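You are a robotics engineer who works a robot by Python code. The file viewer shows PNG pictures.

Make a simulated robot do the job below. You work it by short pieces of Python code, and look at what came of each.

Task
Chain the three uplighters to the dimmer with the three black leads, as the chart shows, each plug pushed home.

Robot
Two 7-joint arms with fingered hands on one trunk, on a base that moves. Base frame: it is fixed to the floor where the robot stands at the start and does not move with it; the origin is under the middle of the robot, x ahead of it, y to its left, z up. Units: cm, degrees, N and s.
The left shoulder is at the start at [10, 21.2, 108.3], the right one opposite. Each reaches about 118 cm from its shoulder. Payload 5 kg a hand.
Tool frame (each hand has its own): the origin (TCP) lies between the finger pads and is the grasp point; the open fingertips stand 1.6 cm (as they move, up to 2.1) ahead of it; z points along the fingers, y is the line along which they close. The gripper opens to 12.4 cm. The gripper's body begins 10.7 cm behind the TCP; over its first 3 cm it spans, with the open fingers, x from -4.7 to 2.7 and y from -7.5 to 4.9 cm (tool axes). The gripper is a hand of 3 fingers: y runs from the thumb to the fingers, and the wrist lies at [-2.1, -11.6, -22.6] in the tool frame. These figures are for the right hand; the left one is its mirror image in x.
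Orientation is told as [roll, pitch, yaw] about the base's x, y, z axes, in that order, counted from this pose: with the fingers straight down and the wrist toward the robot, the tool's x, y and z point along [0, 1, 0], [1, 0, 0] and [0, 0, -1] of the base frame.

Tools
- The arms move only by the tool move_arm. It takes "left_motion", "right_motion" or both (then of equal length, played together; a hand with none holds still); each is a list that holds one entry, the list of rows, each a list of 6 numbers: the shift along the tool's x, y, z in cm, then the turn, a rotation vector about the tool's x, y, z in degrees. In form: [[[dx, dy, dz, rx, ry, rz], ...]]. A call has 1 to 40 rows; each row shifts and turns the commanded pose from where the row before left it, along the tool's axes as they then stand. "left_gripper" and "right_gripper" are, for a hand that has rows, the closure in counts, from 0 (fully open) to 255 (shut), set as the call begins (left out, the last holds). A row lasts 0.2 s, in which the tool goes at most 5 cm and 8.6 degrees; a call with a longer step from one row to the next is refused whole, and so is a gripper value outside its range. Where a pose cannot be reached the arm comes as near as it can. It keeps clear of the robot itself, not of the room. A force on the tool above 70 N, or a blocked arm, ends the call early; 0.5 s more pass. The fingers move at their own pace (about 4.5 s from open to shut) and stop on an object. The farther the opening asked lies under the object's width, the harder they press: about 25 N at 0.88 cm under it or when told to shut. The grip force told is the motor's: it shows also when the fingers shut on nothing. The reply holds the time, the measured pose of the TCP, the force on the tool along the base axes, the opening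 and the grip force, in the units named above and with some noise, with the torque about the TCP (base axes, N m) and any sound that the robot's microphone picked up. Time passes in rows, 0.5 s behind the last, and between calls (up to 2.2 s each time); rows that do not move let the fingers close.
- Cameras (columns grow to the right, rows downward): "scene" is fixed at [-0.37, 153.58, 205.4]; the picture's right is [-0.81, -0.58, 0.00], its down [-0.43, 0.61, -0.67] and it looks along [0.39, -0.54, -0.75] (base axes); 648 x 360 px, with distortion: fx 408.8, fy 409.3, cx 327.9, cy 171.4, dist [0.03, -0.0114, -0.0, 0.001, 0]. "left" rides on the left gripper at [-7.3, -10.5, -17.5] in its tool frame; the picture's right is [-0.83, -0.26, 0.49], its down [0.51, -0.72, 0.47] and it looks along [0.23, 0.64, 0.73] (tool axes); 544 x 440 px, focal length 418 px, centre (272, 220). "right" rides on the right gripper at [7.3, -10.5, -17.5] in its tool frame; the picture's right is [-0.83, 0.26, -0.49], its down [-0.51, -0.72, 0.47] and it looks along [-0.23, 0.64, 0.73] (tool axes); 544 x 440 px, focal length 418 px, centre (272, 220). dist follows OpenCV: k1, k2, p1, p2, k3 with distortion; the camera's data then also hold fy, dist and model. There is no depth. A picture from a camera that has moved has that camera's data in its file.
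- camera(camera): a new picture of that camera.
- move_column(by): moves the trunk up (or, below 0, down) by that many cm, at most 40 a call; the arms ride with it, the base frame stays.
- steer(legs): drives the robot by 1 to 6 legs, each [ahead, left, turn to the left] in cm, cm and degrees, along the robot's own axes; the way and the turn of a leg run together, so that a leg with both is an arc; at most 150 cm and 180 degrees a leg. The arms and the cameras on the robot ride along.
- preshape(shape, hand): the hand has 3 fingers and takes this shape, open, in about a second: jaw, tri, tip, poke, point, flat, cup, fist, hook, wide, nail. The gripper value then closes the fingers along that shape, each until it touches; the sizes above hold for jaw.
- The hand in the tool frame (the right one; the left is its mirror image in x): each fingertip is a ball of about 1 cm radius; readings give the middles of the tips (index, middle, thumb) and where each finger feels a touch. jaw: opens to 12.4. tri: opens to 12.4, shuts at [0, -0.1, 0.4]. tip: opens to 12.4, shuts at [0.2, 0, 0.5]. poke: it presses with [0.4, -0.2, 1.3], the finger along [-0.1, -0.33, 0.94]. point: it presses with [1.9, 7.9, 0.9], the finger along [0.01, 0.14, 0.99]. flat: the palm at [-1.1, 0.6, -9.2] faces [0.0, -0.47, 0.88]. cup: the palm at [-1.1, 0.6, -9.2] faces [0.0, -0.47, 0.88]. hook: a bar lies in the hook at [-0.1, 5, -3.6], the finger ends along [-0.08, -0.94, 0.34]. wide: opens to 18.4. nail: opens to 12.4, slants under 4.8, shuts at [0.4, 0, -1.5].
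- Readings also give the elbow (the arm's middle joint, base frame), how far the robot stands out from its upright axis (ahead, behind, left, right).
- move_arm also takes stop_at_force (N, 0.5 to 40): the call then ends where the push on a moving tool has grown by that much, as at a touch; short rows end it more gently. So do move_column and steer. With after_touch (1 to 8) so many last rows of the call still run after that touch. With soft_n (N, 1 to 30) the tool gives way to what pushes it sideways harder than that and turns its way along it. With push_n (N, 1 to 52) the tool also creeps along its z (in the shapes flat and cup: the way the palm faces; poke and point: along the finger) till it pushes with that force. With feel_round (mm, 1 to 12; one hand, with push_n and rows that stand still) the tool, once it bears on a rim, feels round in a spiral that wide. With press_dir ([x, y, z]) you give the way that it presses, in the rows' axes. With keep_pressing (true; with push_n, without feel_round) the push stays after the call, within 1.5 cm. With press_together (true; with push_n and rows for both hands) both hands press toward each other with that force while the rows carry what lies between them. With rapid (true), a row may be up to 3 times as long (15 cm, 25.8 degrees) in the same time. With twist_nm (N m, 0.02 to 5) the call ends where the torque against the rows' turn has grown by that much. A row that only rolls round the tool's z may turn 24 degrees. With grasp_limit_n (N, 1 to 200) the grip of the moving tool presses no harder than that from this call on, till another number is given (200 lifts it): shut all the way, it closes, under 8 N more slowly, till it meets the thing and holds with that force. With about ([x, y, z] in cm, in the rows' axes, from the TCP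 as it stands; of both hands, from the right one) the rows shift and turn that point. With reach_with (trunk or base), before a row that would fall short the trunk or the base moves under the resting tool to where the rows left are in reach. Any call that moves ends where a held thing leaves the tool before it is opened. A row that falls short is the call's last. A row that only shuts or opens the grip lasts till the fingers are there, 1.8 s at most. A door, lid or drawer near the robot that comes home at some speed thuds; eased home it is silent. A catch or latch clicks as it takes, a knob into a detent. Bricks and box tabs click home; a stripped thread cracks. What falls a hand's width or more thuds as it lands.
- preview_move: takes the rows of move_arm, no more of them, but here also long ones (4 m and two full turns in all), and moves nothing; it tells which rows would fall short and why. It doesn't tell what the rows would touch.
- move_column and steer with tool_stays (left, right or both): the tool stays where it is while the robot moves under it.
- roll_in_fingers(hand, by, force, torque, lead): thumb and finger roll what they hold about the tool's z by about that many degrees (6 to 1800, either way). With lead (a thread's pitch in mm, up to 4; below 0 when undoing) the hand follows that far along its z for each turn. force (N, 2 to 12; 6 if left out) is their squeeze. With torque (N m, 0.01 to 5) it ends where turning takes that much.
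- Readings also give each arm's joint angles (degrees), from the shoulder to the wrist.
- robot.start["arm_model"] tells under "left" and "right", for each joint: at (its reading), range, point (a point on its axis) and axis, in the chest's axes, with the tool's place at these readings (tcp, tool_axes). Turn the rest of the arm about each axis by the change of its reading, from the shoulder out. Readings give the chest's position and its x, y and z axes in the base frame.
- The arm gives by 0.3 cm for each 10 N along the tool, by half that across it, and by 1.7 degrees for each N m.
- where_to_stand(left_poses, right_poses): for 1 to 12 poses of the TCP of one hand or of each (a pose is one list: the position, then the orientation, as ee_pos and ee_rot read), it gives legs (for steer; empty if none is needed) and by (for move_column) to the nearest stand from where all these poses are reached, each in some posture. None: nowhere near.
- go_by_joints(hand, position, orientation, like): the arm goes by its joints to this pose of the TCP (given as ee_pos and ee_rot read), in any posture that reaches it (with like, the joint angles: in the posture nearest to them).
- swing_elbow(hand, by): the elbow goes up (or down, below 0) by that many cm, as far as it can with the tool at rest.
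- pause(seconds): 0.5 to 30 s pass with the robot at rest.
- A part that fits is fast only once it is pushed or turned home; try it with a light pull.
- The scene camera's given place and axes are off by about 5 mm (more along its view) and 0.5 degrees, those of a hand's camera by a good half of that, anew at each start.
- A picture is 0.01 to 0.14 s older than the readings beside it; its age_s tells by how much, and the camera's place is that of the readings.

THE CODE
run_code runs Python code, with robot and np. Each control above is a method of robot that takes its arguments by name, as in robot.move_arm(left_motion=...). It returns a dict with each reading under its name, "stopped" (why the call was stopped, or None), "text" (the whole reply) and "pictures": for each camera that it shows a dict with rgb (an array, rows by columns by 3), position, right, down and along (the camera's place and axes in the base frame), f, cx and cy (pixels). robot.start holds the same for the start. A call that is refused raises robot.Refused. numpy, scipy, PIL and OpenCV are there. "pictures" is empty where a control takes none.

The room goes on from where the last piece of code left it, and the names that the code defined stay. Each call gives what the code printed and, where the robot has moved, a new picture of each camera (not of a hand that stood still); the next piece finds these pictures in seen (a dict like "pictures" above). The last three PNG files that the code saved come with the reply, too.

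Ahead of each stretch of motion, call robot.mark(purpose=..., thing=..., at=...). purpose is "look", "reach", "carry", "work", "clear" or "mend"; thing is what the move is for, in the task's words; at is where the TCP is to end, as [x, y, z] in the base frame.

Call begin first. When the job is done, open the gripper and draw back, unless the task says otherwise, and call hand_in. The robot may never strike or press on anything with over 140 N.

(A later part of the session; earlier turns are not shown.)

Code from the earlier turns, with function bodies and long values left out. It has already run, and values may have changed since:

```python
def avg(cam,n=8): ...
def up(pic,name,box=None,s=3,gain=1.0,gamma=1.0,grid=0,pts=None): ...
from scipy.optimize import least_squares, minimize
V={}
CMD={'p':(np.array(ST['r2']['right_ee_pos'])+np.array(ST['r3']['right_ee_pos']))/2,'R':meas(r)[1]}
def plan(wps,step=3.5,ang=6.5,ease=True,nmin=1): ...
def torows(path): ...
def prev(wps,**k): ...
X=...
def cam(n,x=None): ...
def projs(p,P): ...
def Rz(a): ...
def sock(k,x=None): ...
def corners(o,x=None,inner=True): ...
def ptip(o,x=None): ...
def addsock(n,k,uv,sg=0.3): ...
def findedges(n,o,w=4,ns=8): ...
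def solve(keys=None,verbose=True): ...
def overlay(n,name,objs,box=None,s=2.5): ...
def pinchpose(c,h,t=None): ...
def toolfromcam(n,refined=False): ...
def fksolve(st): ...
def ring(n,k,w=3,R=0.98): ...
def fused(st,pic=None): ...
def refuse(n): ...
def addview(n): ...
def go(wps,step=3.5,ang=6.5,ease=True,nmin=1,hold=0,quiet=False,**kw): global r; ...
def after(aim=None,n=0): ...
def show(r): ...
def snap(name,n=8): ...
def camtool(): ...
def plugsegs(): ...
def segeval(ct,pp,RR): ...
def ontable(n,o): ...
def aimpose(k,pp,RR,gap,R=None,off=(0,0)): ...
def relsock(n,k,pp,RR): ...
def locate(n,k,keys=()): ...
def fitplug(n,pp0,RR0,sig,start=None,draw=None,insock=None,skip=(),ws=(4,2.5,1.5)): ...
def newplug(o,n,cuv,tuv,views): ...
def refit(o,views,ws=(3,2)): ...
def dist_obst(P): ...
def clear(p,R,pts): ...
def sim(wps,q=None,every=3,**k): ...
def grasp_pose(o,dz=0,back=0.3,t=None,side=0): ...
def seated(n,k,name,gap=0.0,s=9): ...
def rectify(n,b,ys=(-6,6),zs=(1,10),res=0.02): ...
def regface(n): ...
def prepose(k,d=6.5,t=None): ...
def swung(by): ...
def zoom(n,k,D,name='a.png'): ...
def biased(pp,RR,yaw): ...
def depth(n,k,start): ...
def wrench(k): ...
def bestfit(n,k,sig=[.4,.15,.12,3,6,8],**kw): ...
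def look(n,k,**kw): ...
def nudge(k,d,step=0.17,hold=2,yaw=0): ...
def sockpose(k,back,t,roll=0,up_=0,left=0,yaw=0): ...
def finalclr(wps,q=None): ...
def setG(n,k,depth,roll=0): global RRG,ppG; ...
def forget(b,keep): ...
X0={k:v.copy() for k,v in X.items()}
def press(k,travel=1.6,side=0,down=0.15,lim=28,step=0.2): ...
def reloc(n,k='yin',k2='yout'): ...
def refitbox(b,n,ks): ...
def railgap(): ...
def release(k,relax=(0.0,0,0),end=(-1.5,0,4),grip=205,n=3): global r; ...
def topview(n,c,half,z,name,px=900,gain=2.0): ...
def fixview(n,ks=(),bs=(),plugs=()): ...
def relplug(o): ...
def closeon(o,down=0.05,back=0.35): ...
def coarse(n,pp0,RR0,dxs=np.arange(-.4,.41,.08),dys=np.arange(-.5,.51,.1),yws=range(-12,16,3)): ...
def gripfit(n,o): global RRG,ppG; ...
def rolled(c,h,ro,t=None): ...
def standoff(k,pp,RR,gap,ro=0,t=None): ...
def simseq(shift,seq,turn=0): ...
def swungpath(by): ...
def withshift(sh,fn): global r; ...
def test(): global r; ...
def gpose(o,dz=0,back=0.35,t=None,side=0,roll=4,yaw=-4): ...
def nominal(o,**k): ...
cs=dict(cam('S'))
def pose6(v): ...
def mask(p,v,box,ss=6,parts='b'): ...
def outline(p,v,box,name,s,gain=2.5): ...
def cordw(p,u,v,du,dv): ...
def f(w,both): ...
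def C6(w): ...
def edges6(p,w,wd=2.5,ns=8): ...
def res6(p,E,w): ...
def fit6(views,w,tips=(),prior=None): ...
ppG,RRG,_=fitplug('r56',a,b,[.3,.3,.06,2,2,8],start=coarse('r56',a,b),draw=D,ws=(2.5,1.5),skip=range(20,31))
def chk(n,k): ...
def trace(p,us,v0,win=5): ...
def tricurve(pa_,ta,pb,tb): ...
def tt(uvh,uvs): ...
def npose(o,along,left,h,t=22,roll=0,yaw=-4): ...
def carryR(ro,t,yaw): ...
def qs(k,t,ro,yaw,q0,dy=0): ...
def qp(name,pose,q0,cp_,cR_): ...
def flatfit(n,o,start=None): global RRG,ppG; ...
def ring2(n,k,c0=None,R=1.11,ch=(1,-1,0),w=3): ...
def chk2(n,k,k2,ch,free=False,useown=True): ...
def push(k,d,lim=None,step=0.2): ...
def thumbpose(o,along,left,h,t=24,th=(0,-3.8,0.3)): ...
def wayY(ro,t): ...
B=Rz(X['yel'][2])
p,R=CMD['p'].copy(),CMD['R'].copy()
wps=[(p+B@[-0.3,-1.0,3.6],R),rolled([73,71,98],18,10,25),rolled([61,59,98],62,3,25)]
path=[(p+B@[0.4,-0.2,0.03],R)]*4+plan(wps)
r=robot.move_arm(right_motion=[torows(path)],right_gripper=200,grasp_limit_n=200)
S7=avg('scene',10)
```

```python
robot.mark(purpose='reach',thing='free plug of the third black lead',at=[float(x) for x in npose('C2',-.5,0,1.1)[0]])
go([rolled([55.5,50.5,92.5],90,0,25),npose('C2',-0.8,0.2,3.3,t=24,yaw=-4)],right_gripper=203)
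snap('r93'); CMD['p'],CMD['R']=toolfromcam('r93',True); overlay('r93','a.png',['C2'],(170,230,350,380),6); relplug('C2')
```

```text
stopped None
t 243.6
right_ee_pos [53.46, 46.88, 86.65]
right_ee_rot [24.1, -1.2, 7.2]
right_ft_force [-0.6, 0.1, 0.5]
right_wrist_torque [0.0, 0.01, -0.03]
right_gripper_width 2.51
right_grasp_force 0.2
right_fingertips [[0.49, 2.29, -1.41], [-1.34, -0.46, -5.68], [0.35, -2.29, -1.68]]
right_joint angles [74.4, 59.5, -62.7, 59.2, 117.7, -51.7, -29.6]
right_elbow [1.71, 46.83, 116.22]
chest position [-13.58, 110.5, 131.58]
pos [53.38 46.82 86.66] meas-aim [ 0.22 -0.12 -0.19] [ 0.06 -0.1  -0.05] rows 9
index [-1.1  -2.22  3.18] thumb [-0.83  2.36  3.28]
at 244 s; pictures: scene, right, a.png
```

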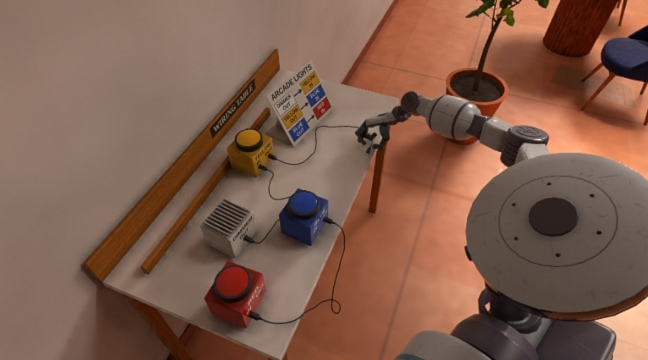

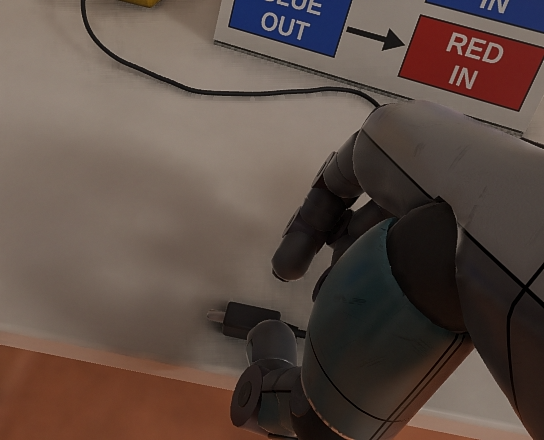

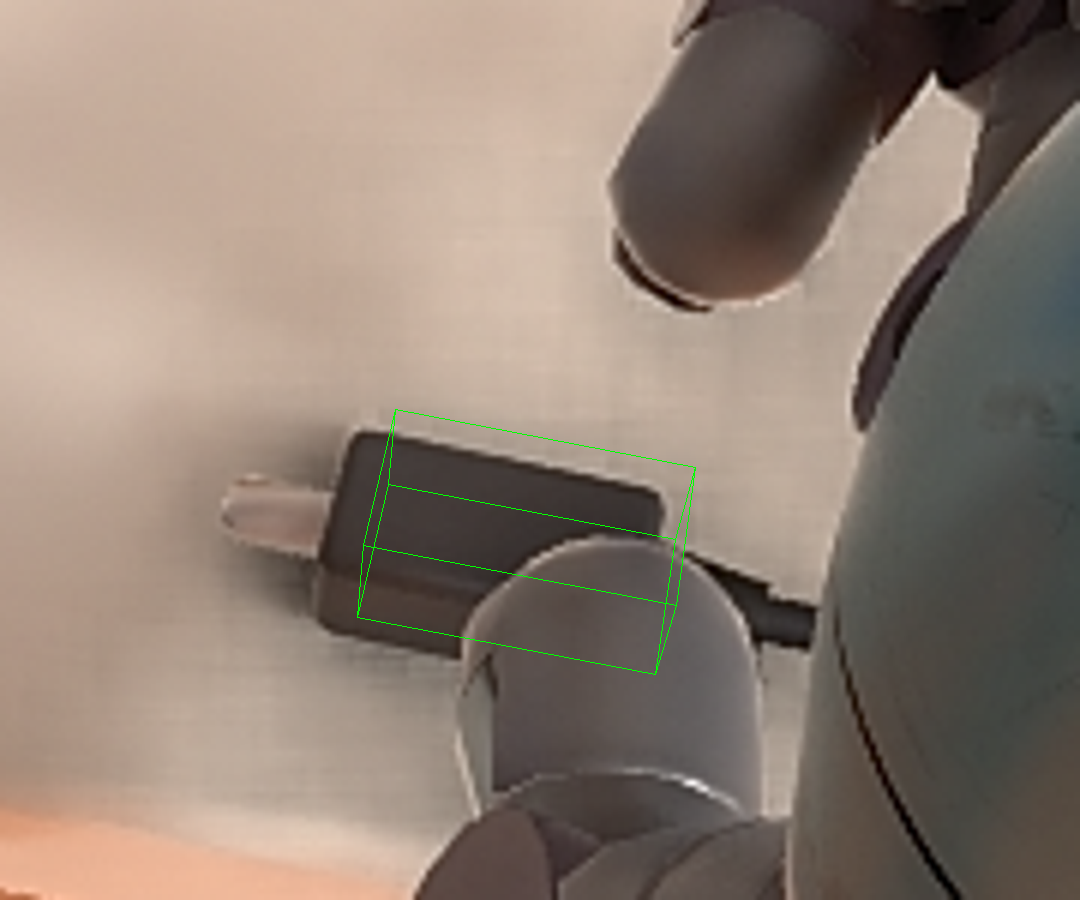

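```python
newplug('C2n','r93',(251,323),(208,315),['r93']); overlay('r93','a.png',['C2n'],(170,230,350,380),6)
cR=np.array(r['chest axes']).T; cp=np.array(r['chest position'])
for t,ro,yw in[(22,4,-6),(22,7,-6),(24,7,-6),(22,10,-6),(24,10,-6)]:
    print(t,ro,yw); qp('bin',sockpose('bin',4.4,t,ro,.3,-.3,yw),[85,35,-85,115,36,-100,155],cp,cR)
    p,R=sockpose('bin',1.75,t,ro,.3,-.25,yw); print('   DIP,PIP,midPIP rel B2 axis',((np.array([[0.4,3.7,-2.0],[0.6,5.0,-4.2],[-1.3,4.2,-3.7]])@R.T+p-sock('bout'))@Rz(X['blu'][2])).round(1).tolist())
```

```text
C2n [ 52.91  47.79 102.91] inl 19 23
22 4 -6
   bin e 1.2 [  86.   32.  -93.  117.   39. -115.  172.] elb [ 20.  61. 113.] clr 4.9 hand blu
   DIP,PIP,midPIP rel B2 axis [[-2.5, 2.7, 0.7], [-3.3, 1.4, 2.7], [-4.7, 2.5, 1.6]]
22 7 -6
   bin e 0.5 [  84.   33.  -90.  118.   38. -115.  172.] elb [ 19.  61. 112.] clr 4.9 hand blu
   DIP,PIP,midPIP rel B2 axis [[-2.5, 2.7, 0.5], [-3.3, 1.3, 2.4], [-4.7, 2.5, 1.4]]
24 7 -6
   bin e 0.7 [  82.   33.  -89.  118.   36. -115.  172.] elb [ 18.  61. 111.] clr 5.2 hand blu
   DIP,PIP,midPIP rel B2 axis [[-2.5, 2.7, 0.5], [-3.4, 1.3, 2.4], [-4.8, 2.5, 1.3]]
22 10 -6
   bin e 0.0 [  80.   33.  -86.  119.   37. -115.  171.] elb [ 18.  61. 110.] clr 5.0 hand blu
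   DIP,PIP,midPIP rel B2 axis [[-2.5, 2.7, 0.3], [-3.3, 1.2, 2.2], [-4.7, 2.4, 1.1]]
24 10 -6
   bin e 0.0 [  80.   34.  -86.  119.   35. -115.  172.] elb [ 17.  61. 110.] clr 5.2 hand blu
   DIP,PIP,midPIP rel B2 axis [[-2.5, 2.7, 0.3], [-3.4, 1.2, 2.1], [-4.8, 2.4, 1.1]]
at 244 s; pictures: a.png
```

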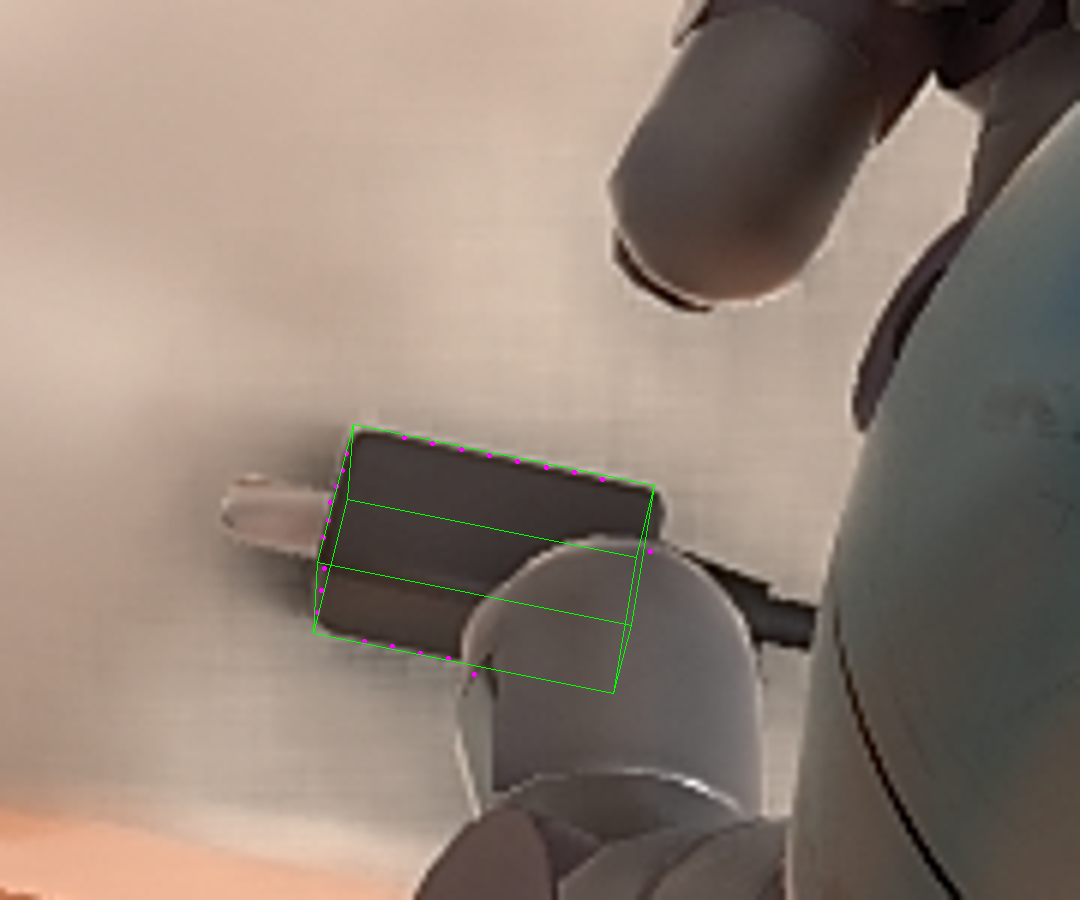

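```python
GN=dict(t=23,yaw=-3.5)
go([npose('C2n',-0.58,-0.1,2.2,**GN),npose('C2n',-0.58,-0.12,0.75,**GN)],step=0.25,ease=False,stop_at_force=1.8); relplug('C2n')
p0,R0=CMD['p'].copy(),CMD['R'].copy()
r=robot.move_arm(right_motion=[[[0]*6]*3],right_gripper=255,grasp_limit_n=8); after((p0,R0),3)
snap('r94'); CMD['p'],CMD['R']=toolfromcam('r94',True); relplug('C2n'); flatfit('r94','C2n')
w1=standoff('bin',ppG,RRG,1.4,10,23)
wps=[npose('C2n',0.3,-0.3,3.5,**GN),rolled([47,66,94],72,3,23),rolled([39,81,96],40,8,23),rolled([39.5,92.5,94.5],12,12,23),w1]
sim(wps); prev(wps+[standoff('bin',ppG,RRG,-1.8,10,23)])
```

```text
stopped stopped in row 11 (right hand): the force on the tool changed by as much as was asked; the commanded pose now lies on the row's line, as far along as the tool got
t 246.6
right_ee_pos [52.94, 47.57, 84.57]
right_ee_rot [22.9, -1.2, 7.2]
right_ft_force [0.3, 0.7, 2.0]
right_wrist_torque [0.0, 0.02, 0.03]
right_gripper_width 2.57
right_grasp_force 0.0
right_fingertips [[0.49, 2.29, -1.41], [-1.34, -0.46, -5.68], [0.35, -2.29, -1.68]]
right_touch [None, None, [-0.47, -2.62, -0.69]]
right_joint angles [72.7, 59.2, -62.7, 60.3, 116.4, -49.4, -29.5]
right_elbow [0.98, 46.79, 115.42]
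chest position [-13.59, 110.52, 131.58]
stopped in row 11 (right hand) the force on the tool changed by as much as was asked; the commanded pose now lies on the row's line, as far along as the tool got
pos [53.06 47.59 84.55] meas-aim [-0.05  0.12  0.26] [-0.16  0.01 -0.04] rows 11
index [-0.55 -2.34  1.08] thumb [-0.32  2.25  1.18]
stopped None
t 248.6
right_ee_pos [52.94, 47.56, 84.56]
right_ee_rot [22.9, -1.2, 7.2]
right_ft_force [0.0, -0.6, -0.8]
right_mean force [-0.03, 0.14, 0.39]
right_wrist_torque [0.01, 0.03, -0.03]
right_gripper_width 0.75
right_grasp_force 7.6
right_fingertips [[0.59, 1.25, -1.34], [-1.31, -0.39, -6.77], [0.28, -1.69, -1.69]]
right_touch [[0.48, 0.45, -1.43], None, [0.37, -0.89, -1.61]]
right_joint angles [72.7, 59.2, -62.6, 60.3, 116.5, -49.4, -29.5]
right_elbow [0.98, 46.79, 115.42]
chest position [-13.59, 110.51, 131.58]
pos [53.09 47.59 84.6 ] meas-aim [0.03 0.   0.05] [ 0.05 -0.05 -0.02] rows 3
index [-0.33 -1.35  1.08] thumb [-0.46  1.63  1.22]
r94 d [ 0.03 -0.12 -0.    0.63  0.57 -9.89] sd [0.01 0.02 0.03 1.97 0.83 0.77] rms 0.61 13 tip(tool) [2.7  0.19 0.02]
[ 0.65  0.03 -0.88] [ 0.58  0.62 93.02] [53.06 47.85 85.67]
0 [53. 48. 86.] [ 73.  60. -63.  62. 116. -50. -28.] e0.0 elb [  1.  46. 116.] clr 7.3 hand table | fing 19.3 3 chart
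3 [52. 54. 90.] [ 76.  68. -68.  82. 100. -39.   4.] e0.0 elb [ -4.  44. 120.] clr 11.5 hand table | fing 20.8 3 chart
6 [48. 64. 92.] [ 74.  72. -69. 106.  62. -40.  57.] e0.0 elb [ -7.  43. 121.] clr 14.0 hand table | fing 18.3 2 blu
9 [43. 73. 94.] [ 69.  71. -66. 124.  39. -60.  96.] e0.0 elb [ -7.  43. 120.] clr 14.4 hand blu | fing 11.0 0 blu
12 [39. 82. 95.] [ 69.  60. -66. 133.  31. -88. 121.] e0.0 elb [ -0.  47. 114.] clr 12.6 hand blu | fing 7.0 1 blu
15 [39. 91. 94.] [  69.   43.  -67.  131.   28. -111.  141.] e0.0 elb [  9.  55. 107.] clr 10.0 hand blu | fing 5.0 3 blu
18 [41. 94. 89.] [  72.   36.  -76.  124.   26. -113.  154.] e0.0 elb [ 13.  59. 106.] clr 6.6 hand blu | fing 3.4 3 blu
19 [42. 94. 88.] [  71.   36.  -77.  122.   24. -111.  154.] e0.0 elb [ 13.  59. 106.] clr 5.7 hand blu | fing 2.8 3 blu
21 every row is in reach
right fingertips at the last pose, as now bent (base frame): [[45.5, 92.7, 89.0], [41.4, 93.0, 93.4], [44.6, 95.5, 89.6]]
at 249 s; pictures: scene, right, b.png
```

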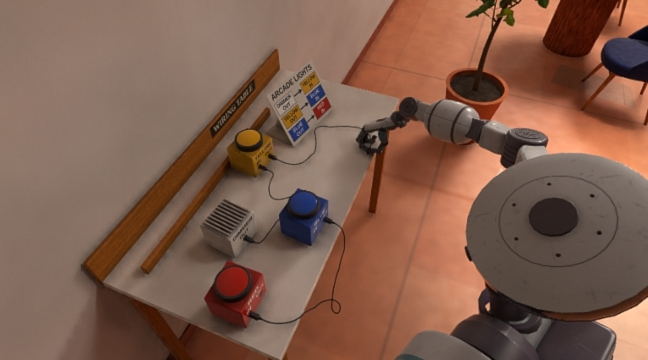

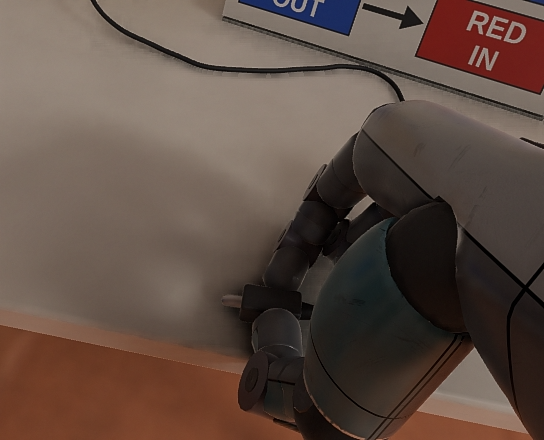

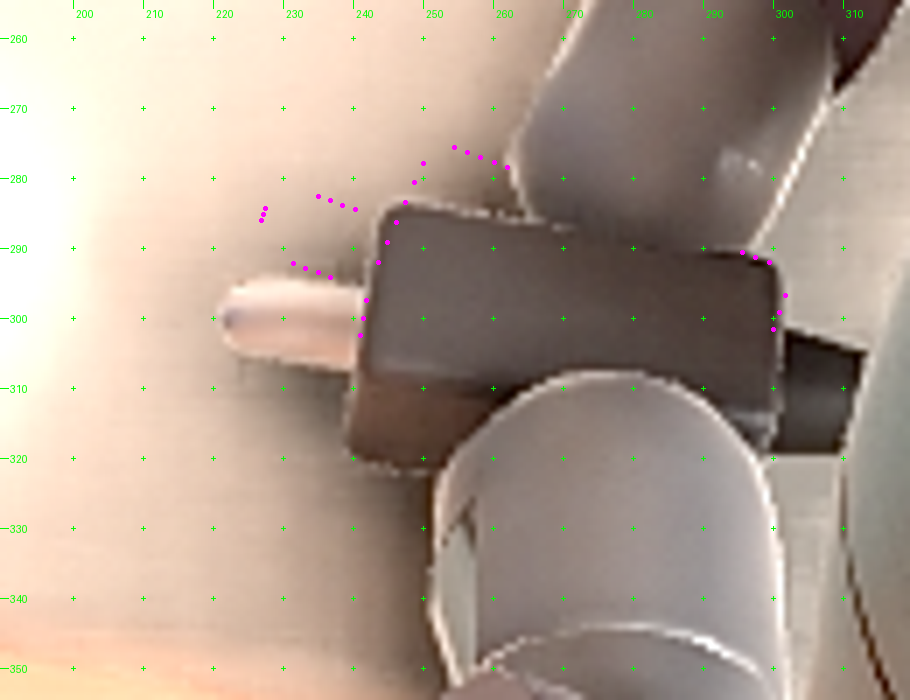

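```python
flatfit('r94','C2n',[0.15,0.12,0,0,0,3])
for ro in(10,12):
    w1=standoff('bin',ppG,RRG,1.4,ro,23)
    wps=[npose('C2n',0.3,-0.3,3.5,**GN),rolled([47,66,93.5],72,3,23),rolled([38.5,81,95],40,8,23),rolled([39,93,94],14,14,23),w1]
    sim(wps,every=4); prev(wps+[standoff('bin',ppG,RRG,-1.8,ro,23)])
    p,R=standoff('bin',ppG,RRG,-1.15,ro,23); print('   DIP,PIP,midPIP,IP rel B2 axis',((np.array([[0.4,3.5,-2.0],[0.6,5.0,-4.2],[-1.3,4.2,-3.7],[0,-4.2,-2.6]])@R.T+p-sock('bout'))@Rz(X['blu'][2])).round(1).tolist())
```

```text
r94 d [ 0.09  0.07 -0.   -0.08  0.43  4.15] sd [0.01 0.02 0.03 2.   0.91 0.69] rms 0.32 17 tip(tool) [ 2.72 -0.62 -0.  ]
[ 0.69 -0.23 -0.87] [ -0.06   0.44 107.06] [52.8  47.85 85.67]
0 [53. 48. 86.] [ 73.  60. -63.  62. 116. -50. -28.] e0.0 elb [  1.  46. 116.] clr 7.4 hand table | fing 19.3 3 chart
4 [50. 58. 91.] [ 76.  70. -70.  92.  86. -36.  25.] e0.0 elb [ -5.  43. 121.] clr 12.3 hand table | fing 22.3 3 chart
8 [44. 71. 93.] [ 69.  71. -66. 120.  42. -54.  89.] e0.0 elb [ -7.  43. 120.] clr 15.2 hand blu | fing 12.2 2 blu
12 [39. 84. 94.] [ 67.  58. -66. 133.  29. -91. 125.] e0.0 elb [  1.  48. 113.] clr 12.0 hand blu | fing 6.9 1 blu
16 [39. 94. 92.] [  73.   38.  -74.  128.   32. -115.  156.] e0.0 elb [ 13.  58. 108.] clr 9.3 hand blu | fing 5.6 3 blu
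19 [42. 94. 88.] [  81.   33.  -86.  118.   38. -115.  172.] e0.3 elb [ 18.  61. 111.] clr 4.7 hand blu | fing 2.7 2 blu
21 every row is in reach
right fingertips at the last pose, as now bent (base frame): [[45.2, 92.5, 89.0], [41.5, 93.7, 93.5], [45.0, 95.4, 89.6]]
   DIP,PIP,midPIP,IP rel B2 axis [[-2.4, 2.9, 0.4], [-3.4, 1.3, 2.2], [-4.8, 2.5, 1.2], [-1.7, 10.5, 1.9]]
0 [53. 48. 86.] [ 73.  60. -63.  62. 116. -50. -28.] e0.0 elb [  1.  46. 116.] clr 7.3 hand table | fing 19.3 3 chart
4 [50. 58. 91.] [ 76.  70. -70.  92.  86. -36.  24.] e0.0 elb [ -5.  43. 121.] clr 12.3 hand table | fing 22.3 3 chart
8 [44. 71. 93.] [ 69.  71. -66. 120.  42. -54.  89.] e0.0 elb [ -7.  43. 120.] clr 15.2 hand blu | fing 12.2 2 blu
12 [39. 83. 94.] [ 67.  58. -66. 133.  29. -91. 124.] e0.0 elb [  1.  48. 113.] clr 12.0 hand blu | fing 6.9 1 blu
16 [39. 94. 92.] [  72.   38.  -73.  128.   32. -115.  155.] e0.0 elb [ 12.  58. 107.] clr 9.3 hand blu | fing 5.6 3 blu
19 [42. 94. 88.] [  79.   33.  -83.  118.   38. -115.  171.] e0.0 elb [ 17.  61. 110.] clr 4.7 hand blu | fing 2.7 2 blu
21 every row is in reach
right fingertips at the last pose, as now bent (base frame): [[45.2, 92.5, 89.0], [41.5, 93.6, 93.5], [45.0, 95.3, 89.7]]
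   DIP,PIP,midPIP,IP rel B2 axis [[-2.4, 2.9, 0.2], [-3.4, 1.2, 2.0], [-4.8, 2.5, 1.1], [-1.7, 10.4, 2.1]]
at 249 s; pictures: scene, b.png
```

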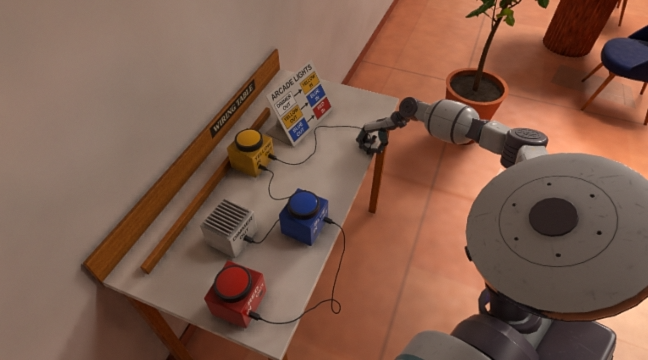

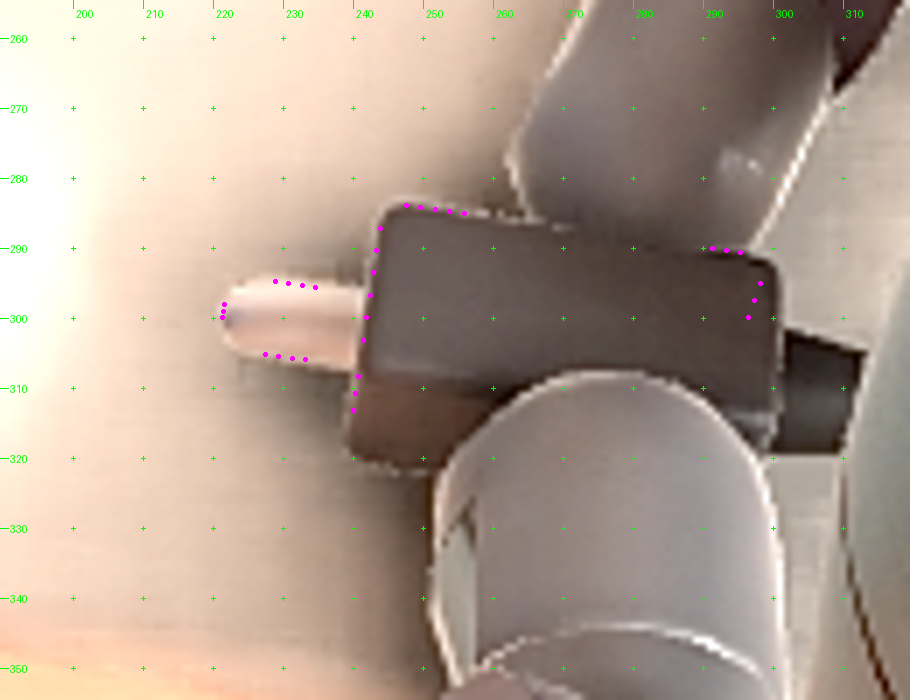

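```python
w1=standoff('bin',ppG,RRG,1.4,11,23)
wps=[npose('C2n',0.3,-0.3,3.5,**GN),rolled([47,66,93],72,3,23),rolled([38.5,81,94.5],40,8,23),rolled([39,93.3,93.5],14,14,23),w1]
robot.mark(purpose='carry',thing='plug of the third black lead to the blue IN',at=[float(x) for x in w1[0]])
go(wps,step=3.2)
pp,RR=ppG+RRG@[0.02,0.02,0],RRG
chk2('r95','bin',None,(-.5,-.5,1))
overlay('r95','b.png',['blu'],None,2)
```

```text
stopped None
t 253.3
right_ee_pos [42.19, 93.64, 87.83]
right_ee_rot [21.7, 9.8, -94.4]
right_ft_force [-0.3, 0.0, -0.7]
right_wrist_torque [0.03, 0.0, -0.02]
right_gripper_width 0.74
right_grasp_force 8.1
right_fingertips [[0.59, 1.25, -1.34], [-1.31, -0.24, -7.07], [0.28, -1.69, -1.69]]
right_touch [[0.53, 0.51, -1.4], None, [0.38, -0.93, -1.51]]
right_joint angles [79.6, 33.2, -84.3, 117.8, 37.4, -115.0, 171.4]
right_elbow [17.07, 60.76, 109.8]
chest position [-13.74, 110.65, 131.6]
pos [42.11 93.71 87.8 ] meas-aim [ 0.06  0.01 -0.04] [ 0.   -0.26  0.14] rows 21
r95 bin [196.18 291.73] vs model [ 2.1 -3. ]
[-0.06  0.1  -0.05 -0.08 -0.03  0.04]
tip rel socket (in,left,up) [-1.27  0.17 -0.05] yaw,pitch [0.14 0.3 ]
F [-0.3   0.03 -0.7 ] M about socket [ 0.03 -0.03 -0.02] pinch rel [-4.09 -0.11  0.28]
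at 253 s; pictures: scene, right, a.png, b.png
```

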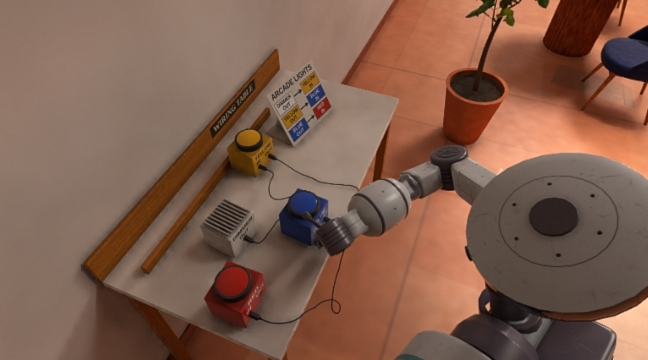

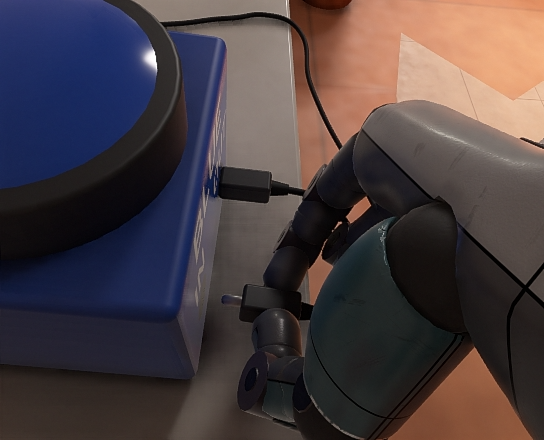

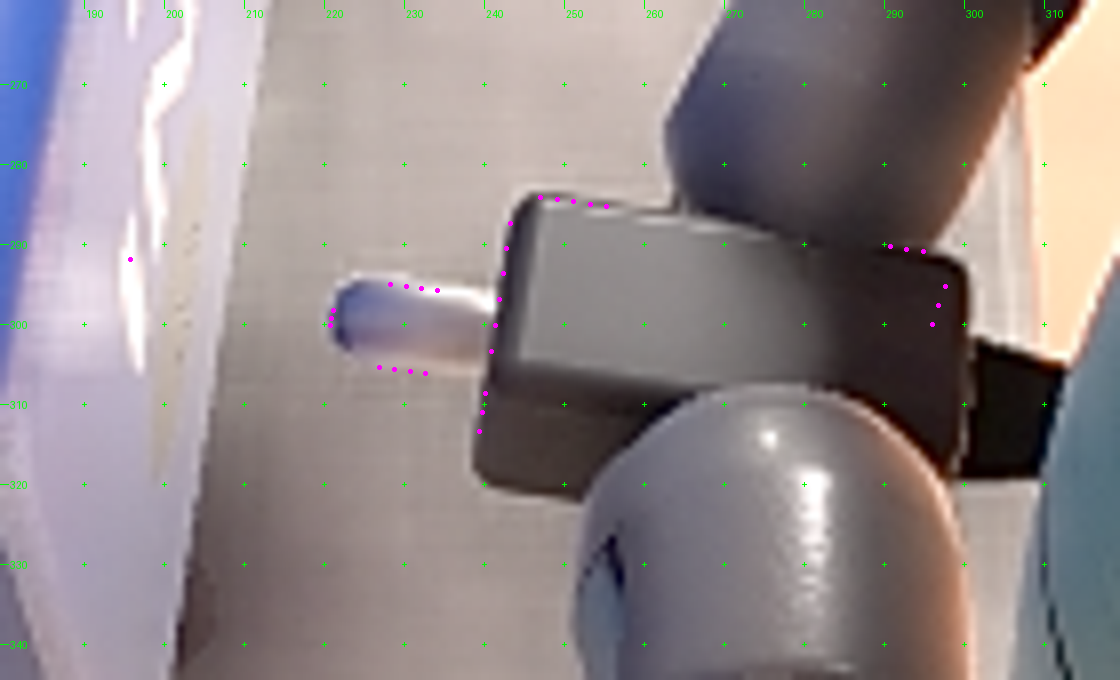

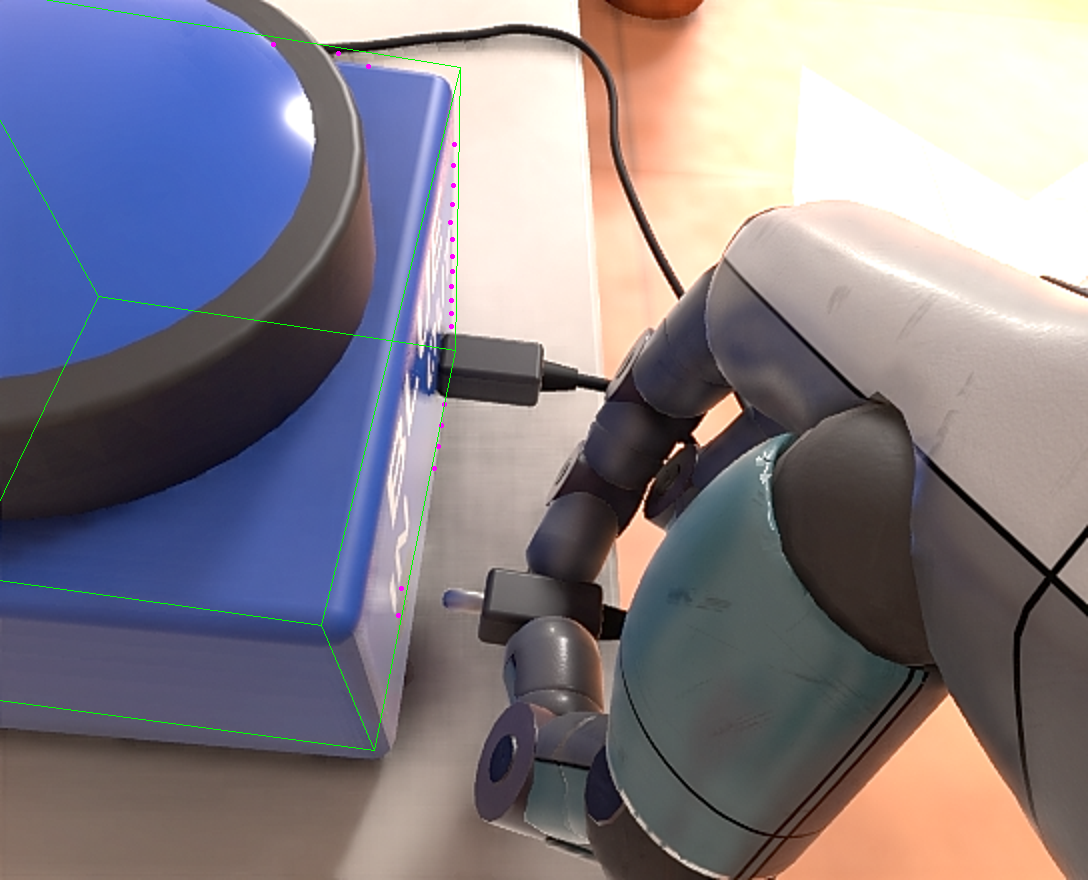

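```python
print(X['blu'],X0['blu'])
forget('blu',[]); X['vr95']=np.zeros(6); p9=cam('r95')
def f(v):
    x=dict(X); x['blu']=v; Bq=Rz(v[2]); o=np.array([v[0],v[1],85.01])
    return np.r_[3*(projs(p9,sock('bin',x))[0]-[202,297]),projs(p9,o+Bq@[0,6.45,0])[0]-[196,381],projs(p9,o+Bq@[0,-6.45,10.9])[0]-[228,36]]
s=least_squares(f,X['blu']); print(s.x,s.fun); X['blu']=s.x
ui=ring2('r95','bin',(202,297),ch=(0,-1,1),w=2)
for wd in(3,2):
    forget('blu',[]); addsock('r95','bin',ui,.25); findedges('r95','blu',wd,12); solve(['blu','vr95'])
print(X['vr95']); CMD['p'],CMD['R']=toolfromcam('r95',True); relsock('r95','bin',pp,RR)
overlay('r95','b.png',['blu'],(0,0,300,400),2.5)
up(V['r95'],'a.png',(180,260,320,345),8,2.2,0.7,10,np.r_[segeval(camtool(),pp,RR)[:,:2],projs(cam('r95'),sock('bin'))])
```

```text
[46.37 90.79  5.45] [46.37 90.79  5.45]
[46.11 90.84  7.89] [ 0.37  0.3  -0.94 -0.57 -0.22 -0.44]
r95 bin [202.1 296.2] vs model [-0.02 -0.9 ]
blu [46.12 90.81  8.1 ] +- [0.06 0.06 0.14]
blu [46.12 90.81  8.1 ] +- [0.06 0.06 0.14]
[-0.    0.01  0.02  0.02 -0.01  0.01]
tip rel socket (in,left,up) [-0.92  0.03 -0.05] yaw,pitch [-2.48  0.28]
at 253 s; pictures: b.png, a.png
```

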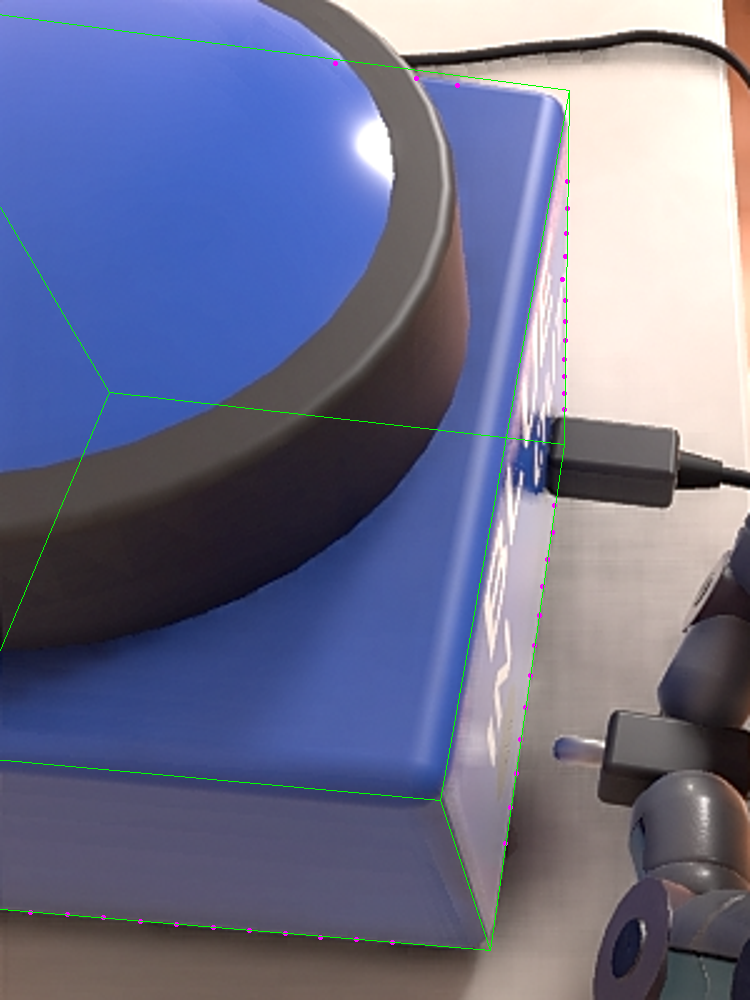

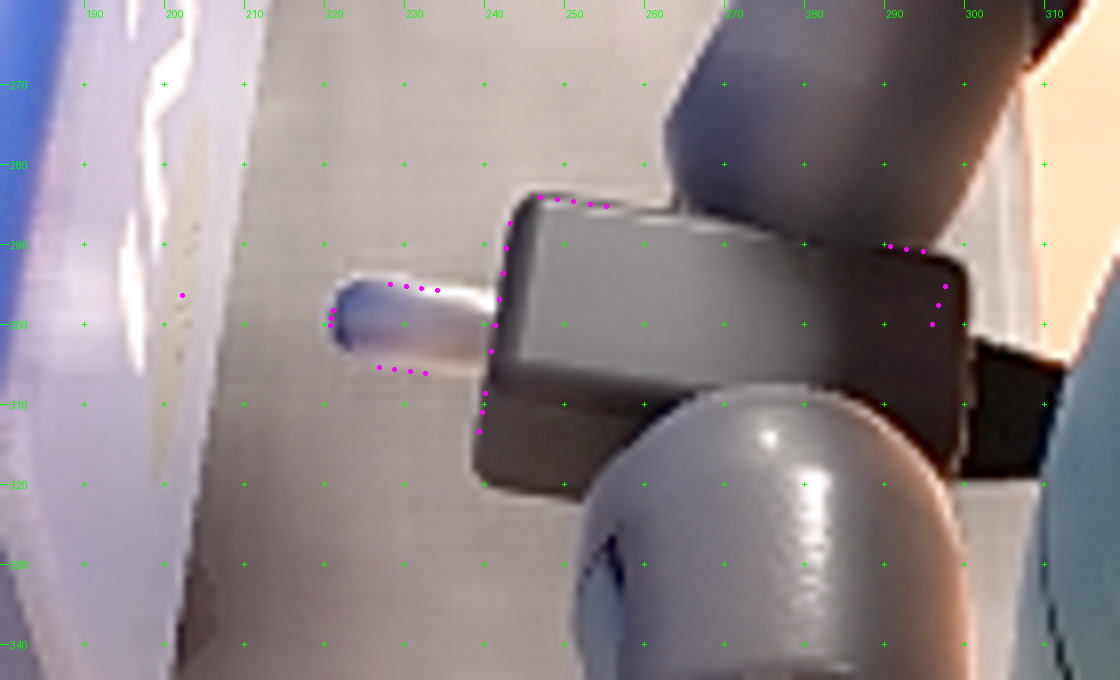

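```python
pp=ppG+RRG@[0.02,0,0]
robot.mark(purpose='work',thing='push the plug into the blue IN',at=[float(x) for x in aimpose('bin',pp,RR,-0.8)[0]])
go([standoff('bin',pp,RR,0.6,10,23),standoff('bin',pp,RR,0.0,10,23)],step=0.25,ease=False)
chk2('r96','bin',None,(0,-1,1),useown=False)
```

```text
stopped None
t 254.3
right_ee_pos [42.86, 93.65, 87.71]
right_ee_rot [21.3, 8.7, -92.3]
right_ft_force [0.3, 0.3, -0.1]
right_wrist_torque [-0.02, -0.01, 0.01]
right_gripper_width 0.75
right_grasp_force 7.7
right_fingertips [[0.59, 1.25, -1.34], [-1.31, -0.24, -7.07], [0.42, -1.65, -1.73]]
right_touch [[0.47, 0.55, -1.4], None, [0.59, -0.92, -1.62]]
right_joint angles [80.3, 33.0, -84.8, 116.9, 37.0, -114.3, 168.7]
right_elbow [17.34, 60.69, 110.27]
chest position [-13.71, 110.65, 131.6]
pos [42.85 93.74 87.71] meas-aim [-0.2   0.05 -0.13] [ 0.03  0.39 -0.37] rows 4
[ 0.02 -0.07  0.01  0.06  0.01  0.03]
tip rel socket (in,left,up) [-0.18 -0.03 -0.11] yaw,pitch [-0.37 -0.37]
F [ 0.34  0.25 -0.1 ] M about socket [-0.02 -0.01  0.  ] pinch rel [-3.   -0.26  0.26]
at 254 s; pictures: scene, right, a.png
```

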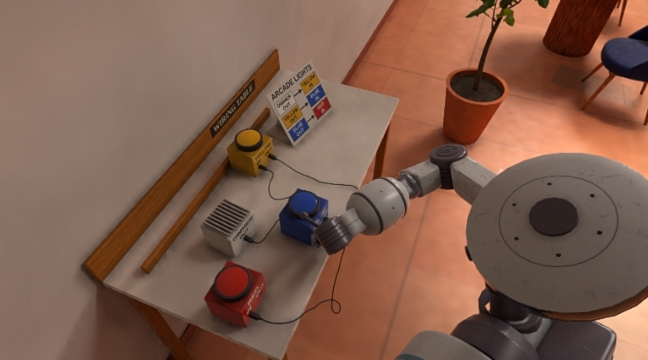

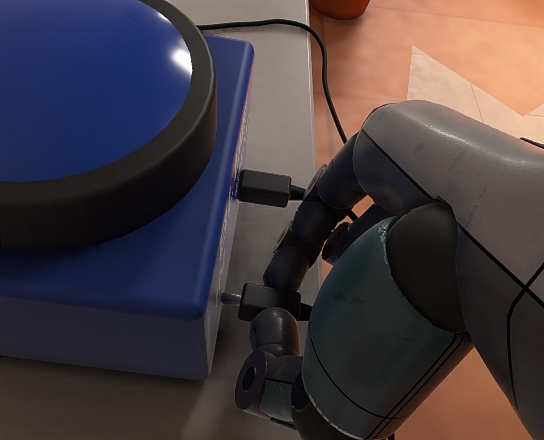

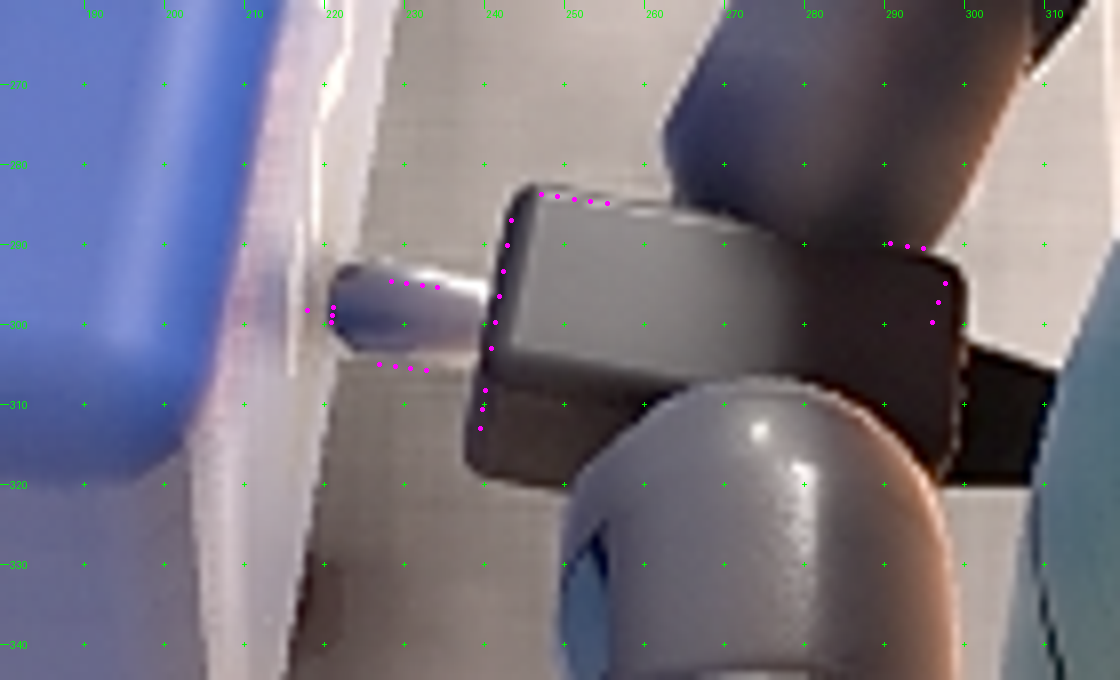

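```python
B=Rz(X['blu'][2]); p,R=CMD['p'].copy(),CMD['R'].copy()
go([(p+B@[0.15,0.11,0.05],R),(p+B@[1.05,0.13,0.0],R)],step=0.19,ease=False,hold=2,right_gripper=255,grasp_limit_n=12); wrench('bin')
chk2('r97','bin',None,(0,-1,1),useown=False)
```

```text
stopped None
t 256.0
right_ee_pos [43.75, 93.71, 87.88]
right_ee_rot [21.5, 8.8, -92.5]
right_ft_force [-10.1, -2.1, 1.1]
right_mean force [-9.9, -1.76, 0.56]
right_wrist_torque [-0.01, -0.17, -0.01]
right_gripper_width 0.71
right_grasp_force 11.9
right_fingertips [[0.65, 1.3, -1.43], [-1.31, -0.24, -7.07], [0.17, -1.57, -1.69]]
right_touch [[0.32, 0.53, -1.15], None, [0.16, -0.79, -1.4]]
right_joint angles [80.4, 32.4, -84.5, 115.7, 36.8, -114.0, 168.1]
right_elbow [17.88, 61.21, 110.55]
chest position [-13.75, 110.53, 131.68]
pos [43.7  93.85 87.84] meas-aim [-0.18 -0.08  0.1 ] [ 0.11 -0.19 -0.07] rows 8
F [-10.05  -0.35   0.56] M about socket [-0.04 -0.05  0.  ] pinch rel [-2.15 -0.18  0.35]
[0.01 0.   0.03 0.   0.   0.03]
tip rel socket (in,left,up) [ 0.66  0.03 -0.03] yaw,pitch [-0.47 -0.14]
F [-10.05  -0.35   0.56] M about socket [-0.04 -0.04  0.  ] pinch rel [-2.15 -0.19  0.33]
at 256 s; pictures: scene, right, a.png
```

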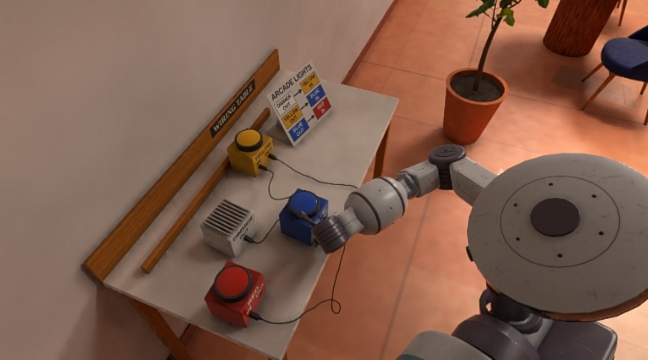

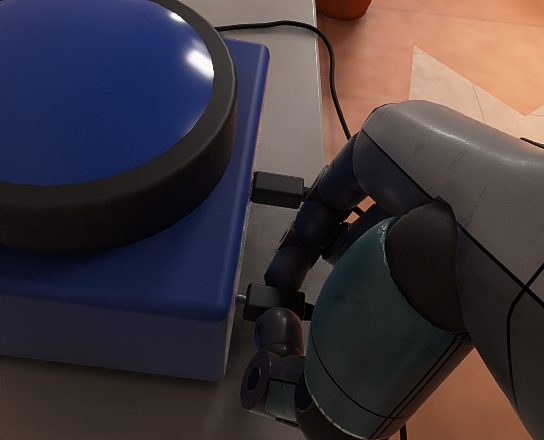

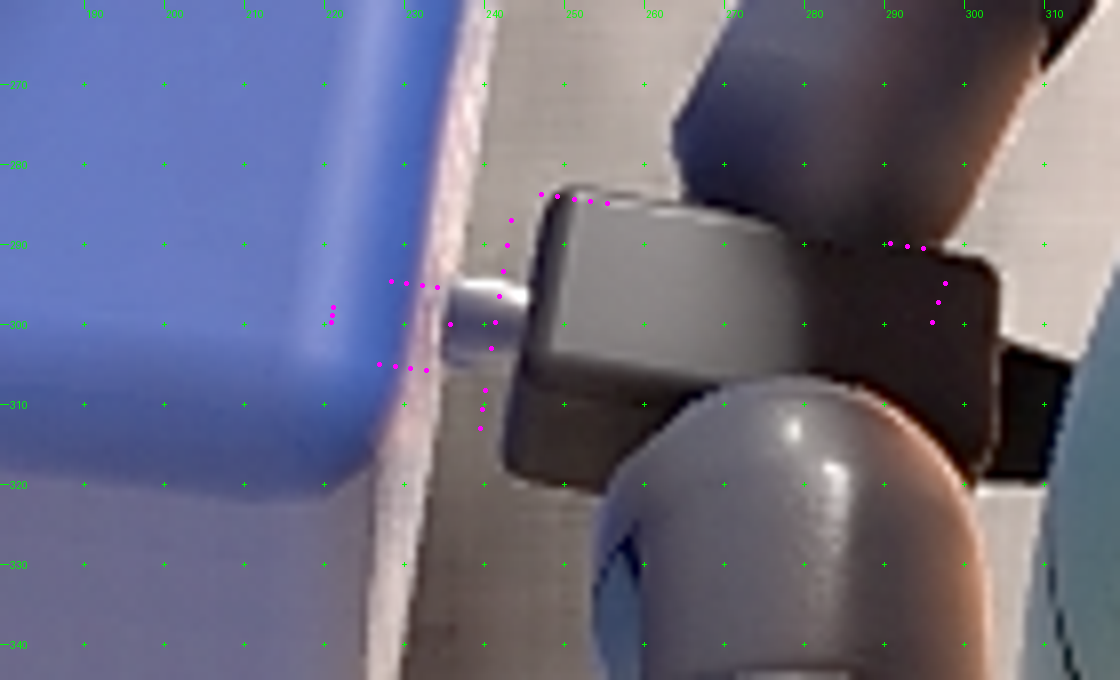

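```python
push('bin',[0.68,0.05,-0.1],14)
chk2('r98','bin',None,(0,-1,1),useown=False)
```

```text
stopped None
t 257.3
right_ee_pos [44.27, 93.81, 87.61]
right_ee_rot [21.6, 8.8, -92.3]
right_ft_force [-13.5, -2.3, 1.8]
right_mean force [-12.61, -2.76, 2.36]
right_wrist_torque [0.05, -0.18, 0.01]
right_gripper_width 0.73
right_grasp_force 13.9
right_fingertips [[0.65, 1.3, -1.43], [-1.31, -0.24, -7.07], [0.17, -1.57, -1.69]]
right_touch [[0.3, 0.6, -1.15], None, [0.14, -0.81, -1.31]]
right_joint angles [80.4, 32.1, -84.4, 115.0, 36.6, -113.7, 167.7]
right_elbow [18.09, 61.5, 110.03]
chest position [-13.79, 110.52, 131.68]
heard snap
pos [44.18 93.93 87.7 ] meas-aim [-0.18 -0.06 -0.01] [-0.02 -0.06  0.11] rows 6
F [-12.87  -0.96   2.36] M about socket [0.01 0.01 0.03] pinch rel [-1.66 -0.18  0.22]
[-0.02 -0.02  0.01  0.01 -0.03  0.04]
tip rel socket (in,left,up) [ 1.19  0.03 -0.14] yaw,pitch [-0.38 -0.04]
F [-12.87  -0.96   2.36] M about socket [0.01 0.01 0.03] pinch rel [-1.63 -0.19  0.22]
at 257 s; pictures: scene, right, a.png
```

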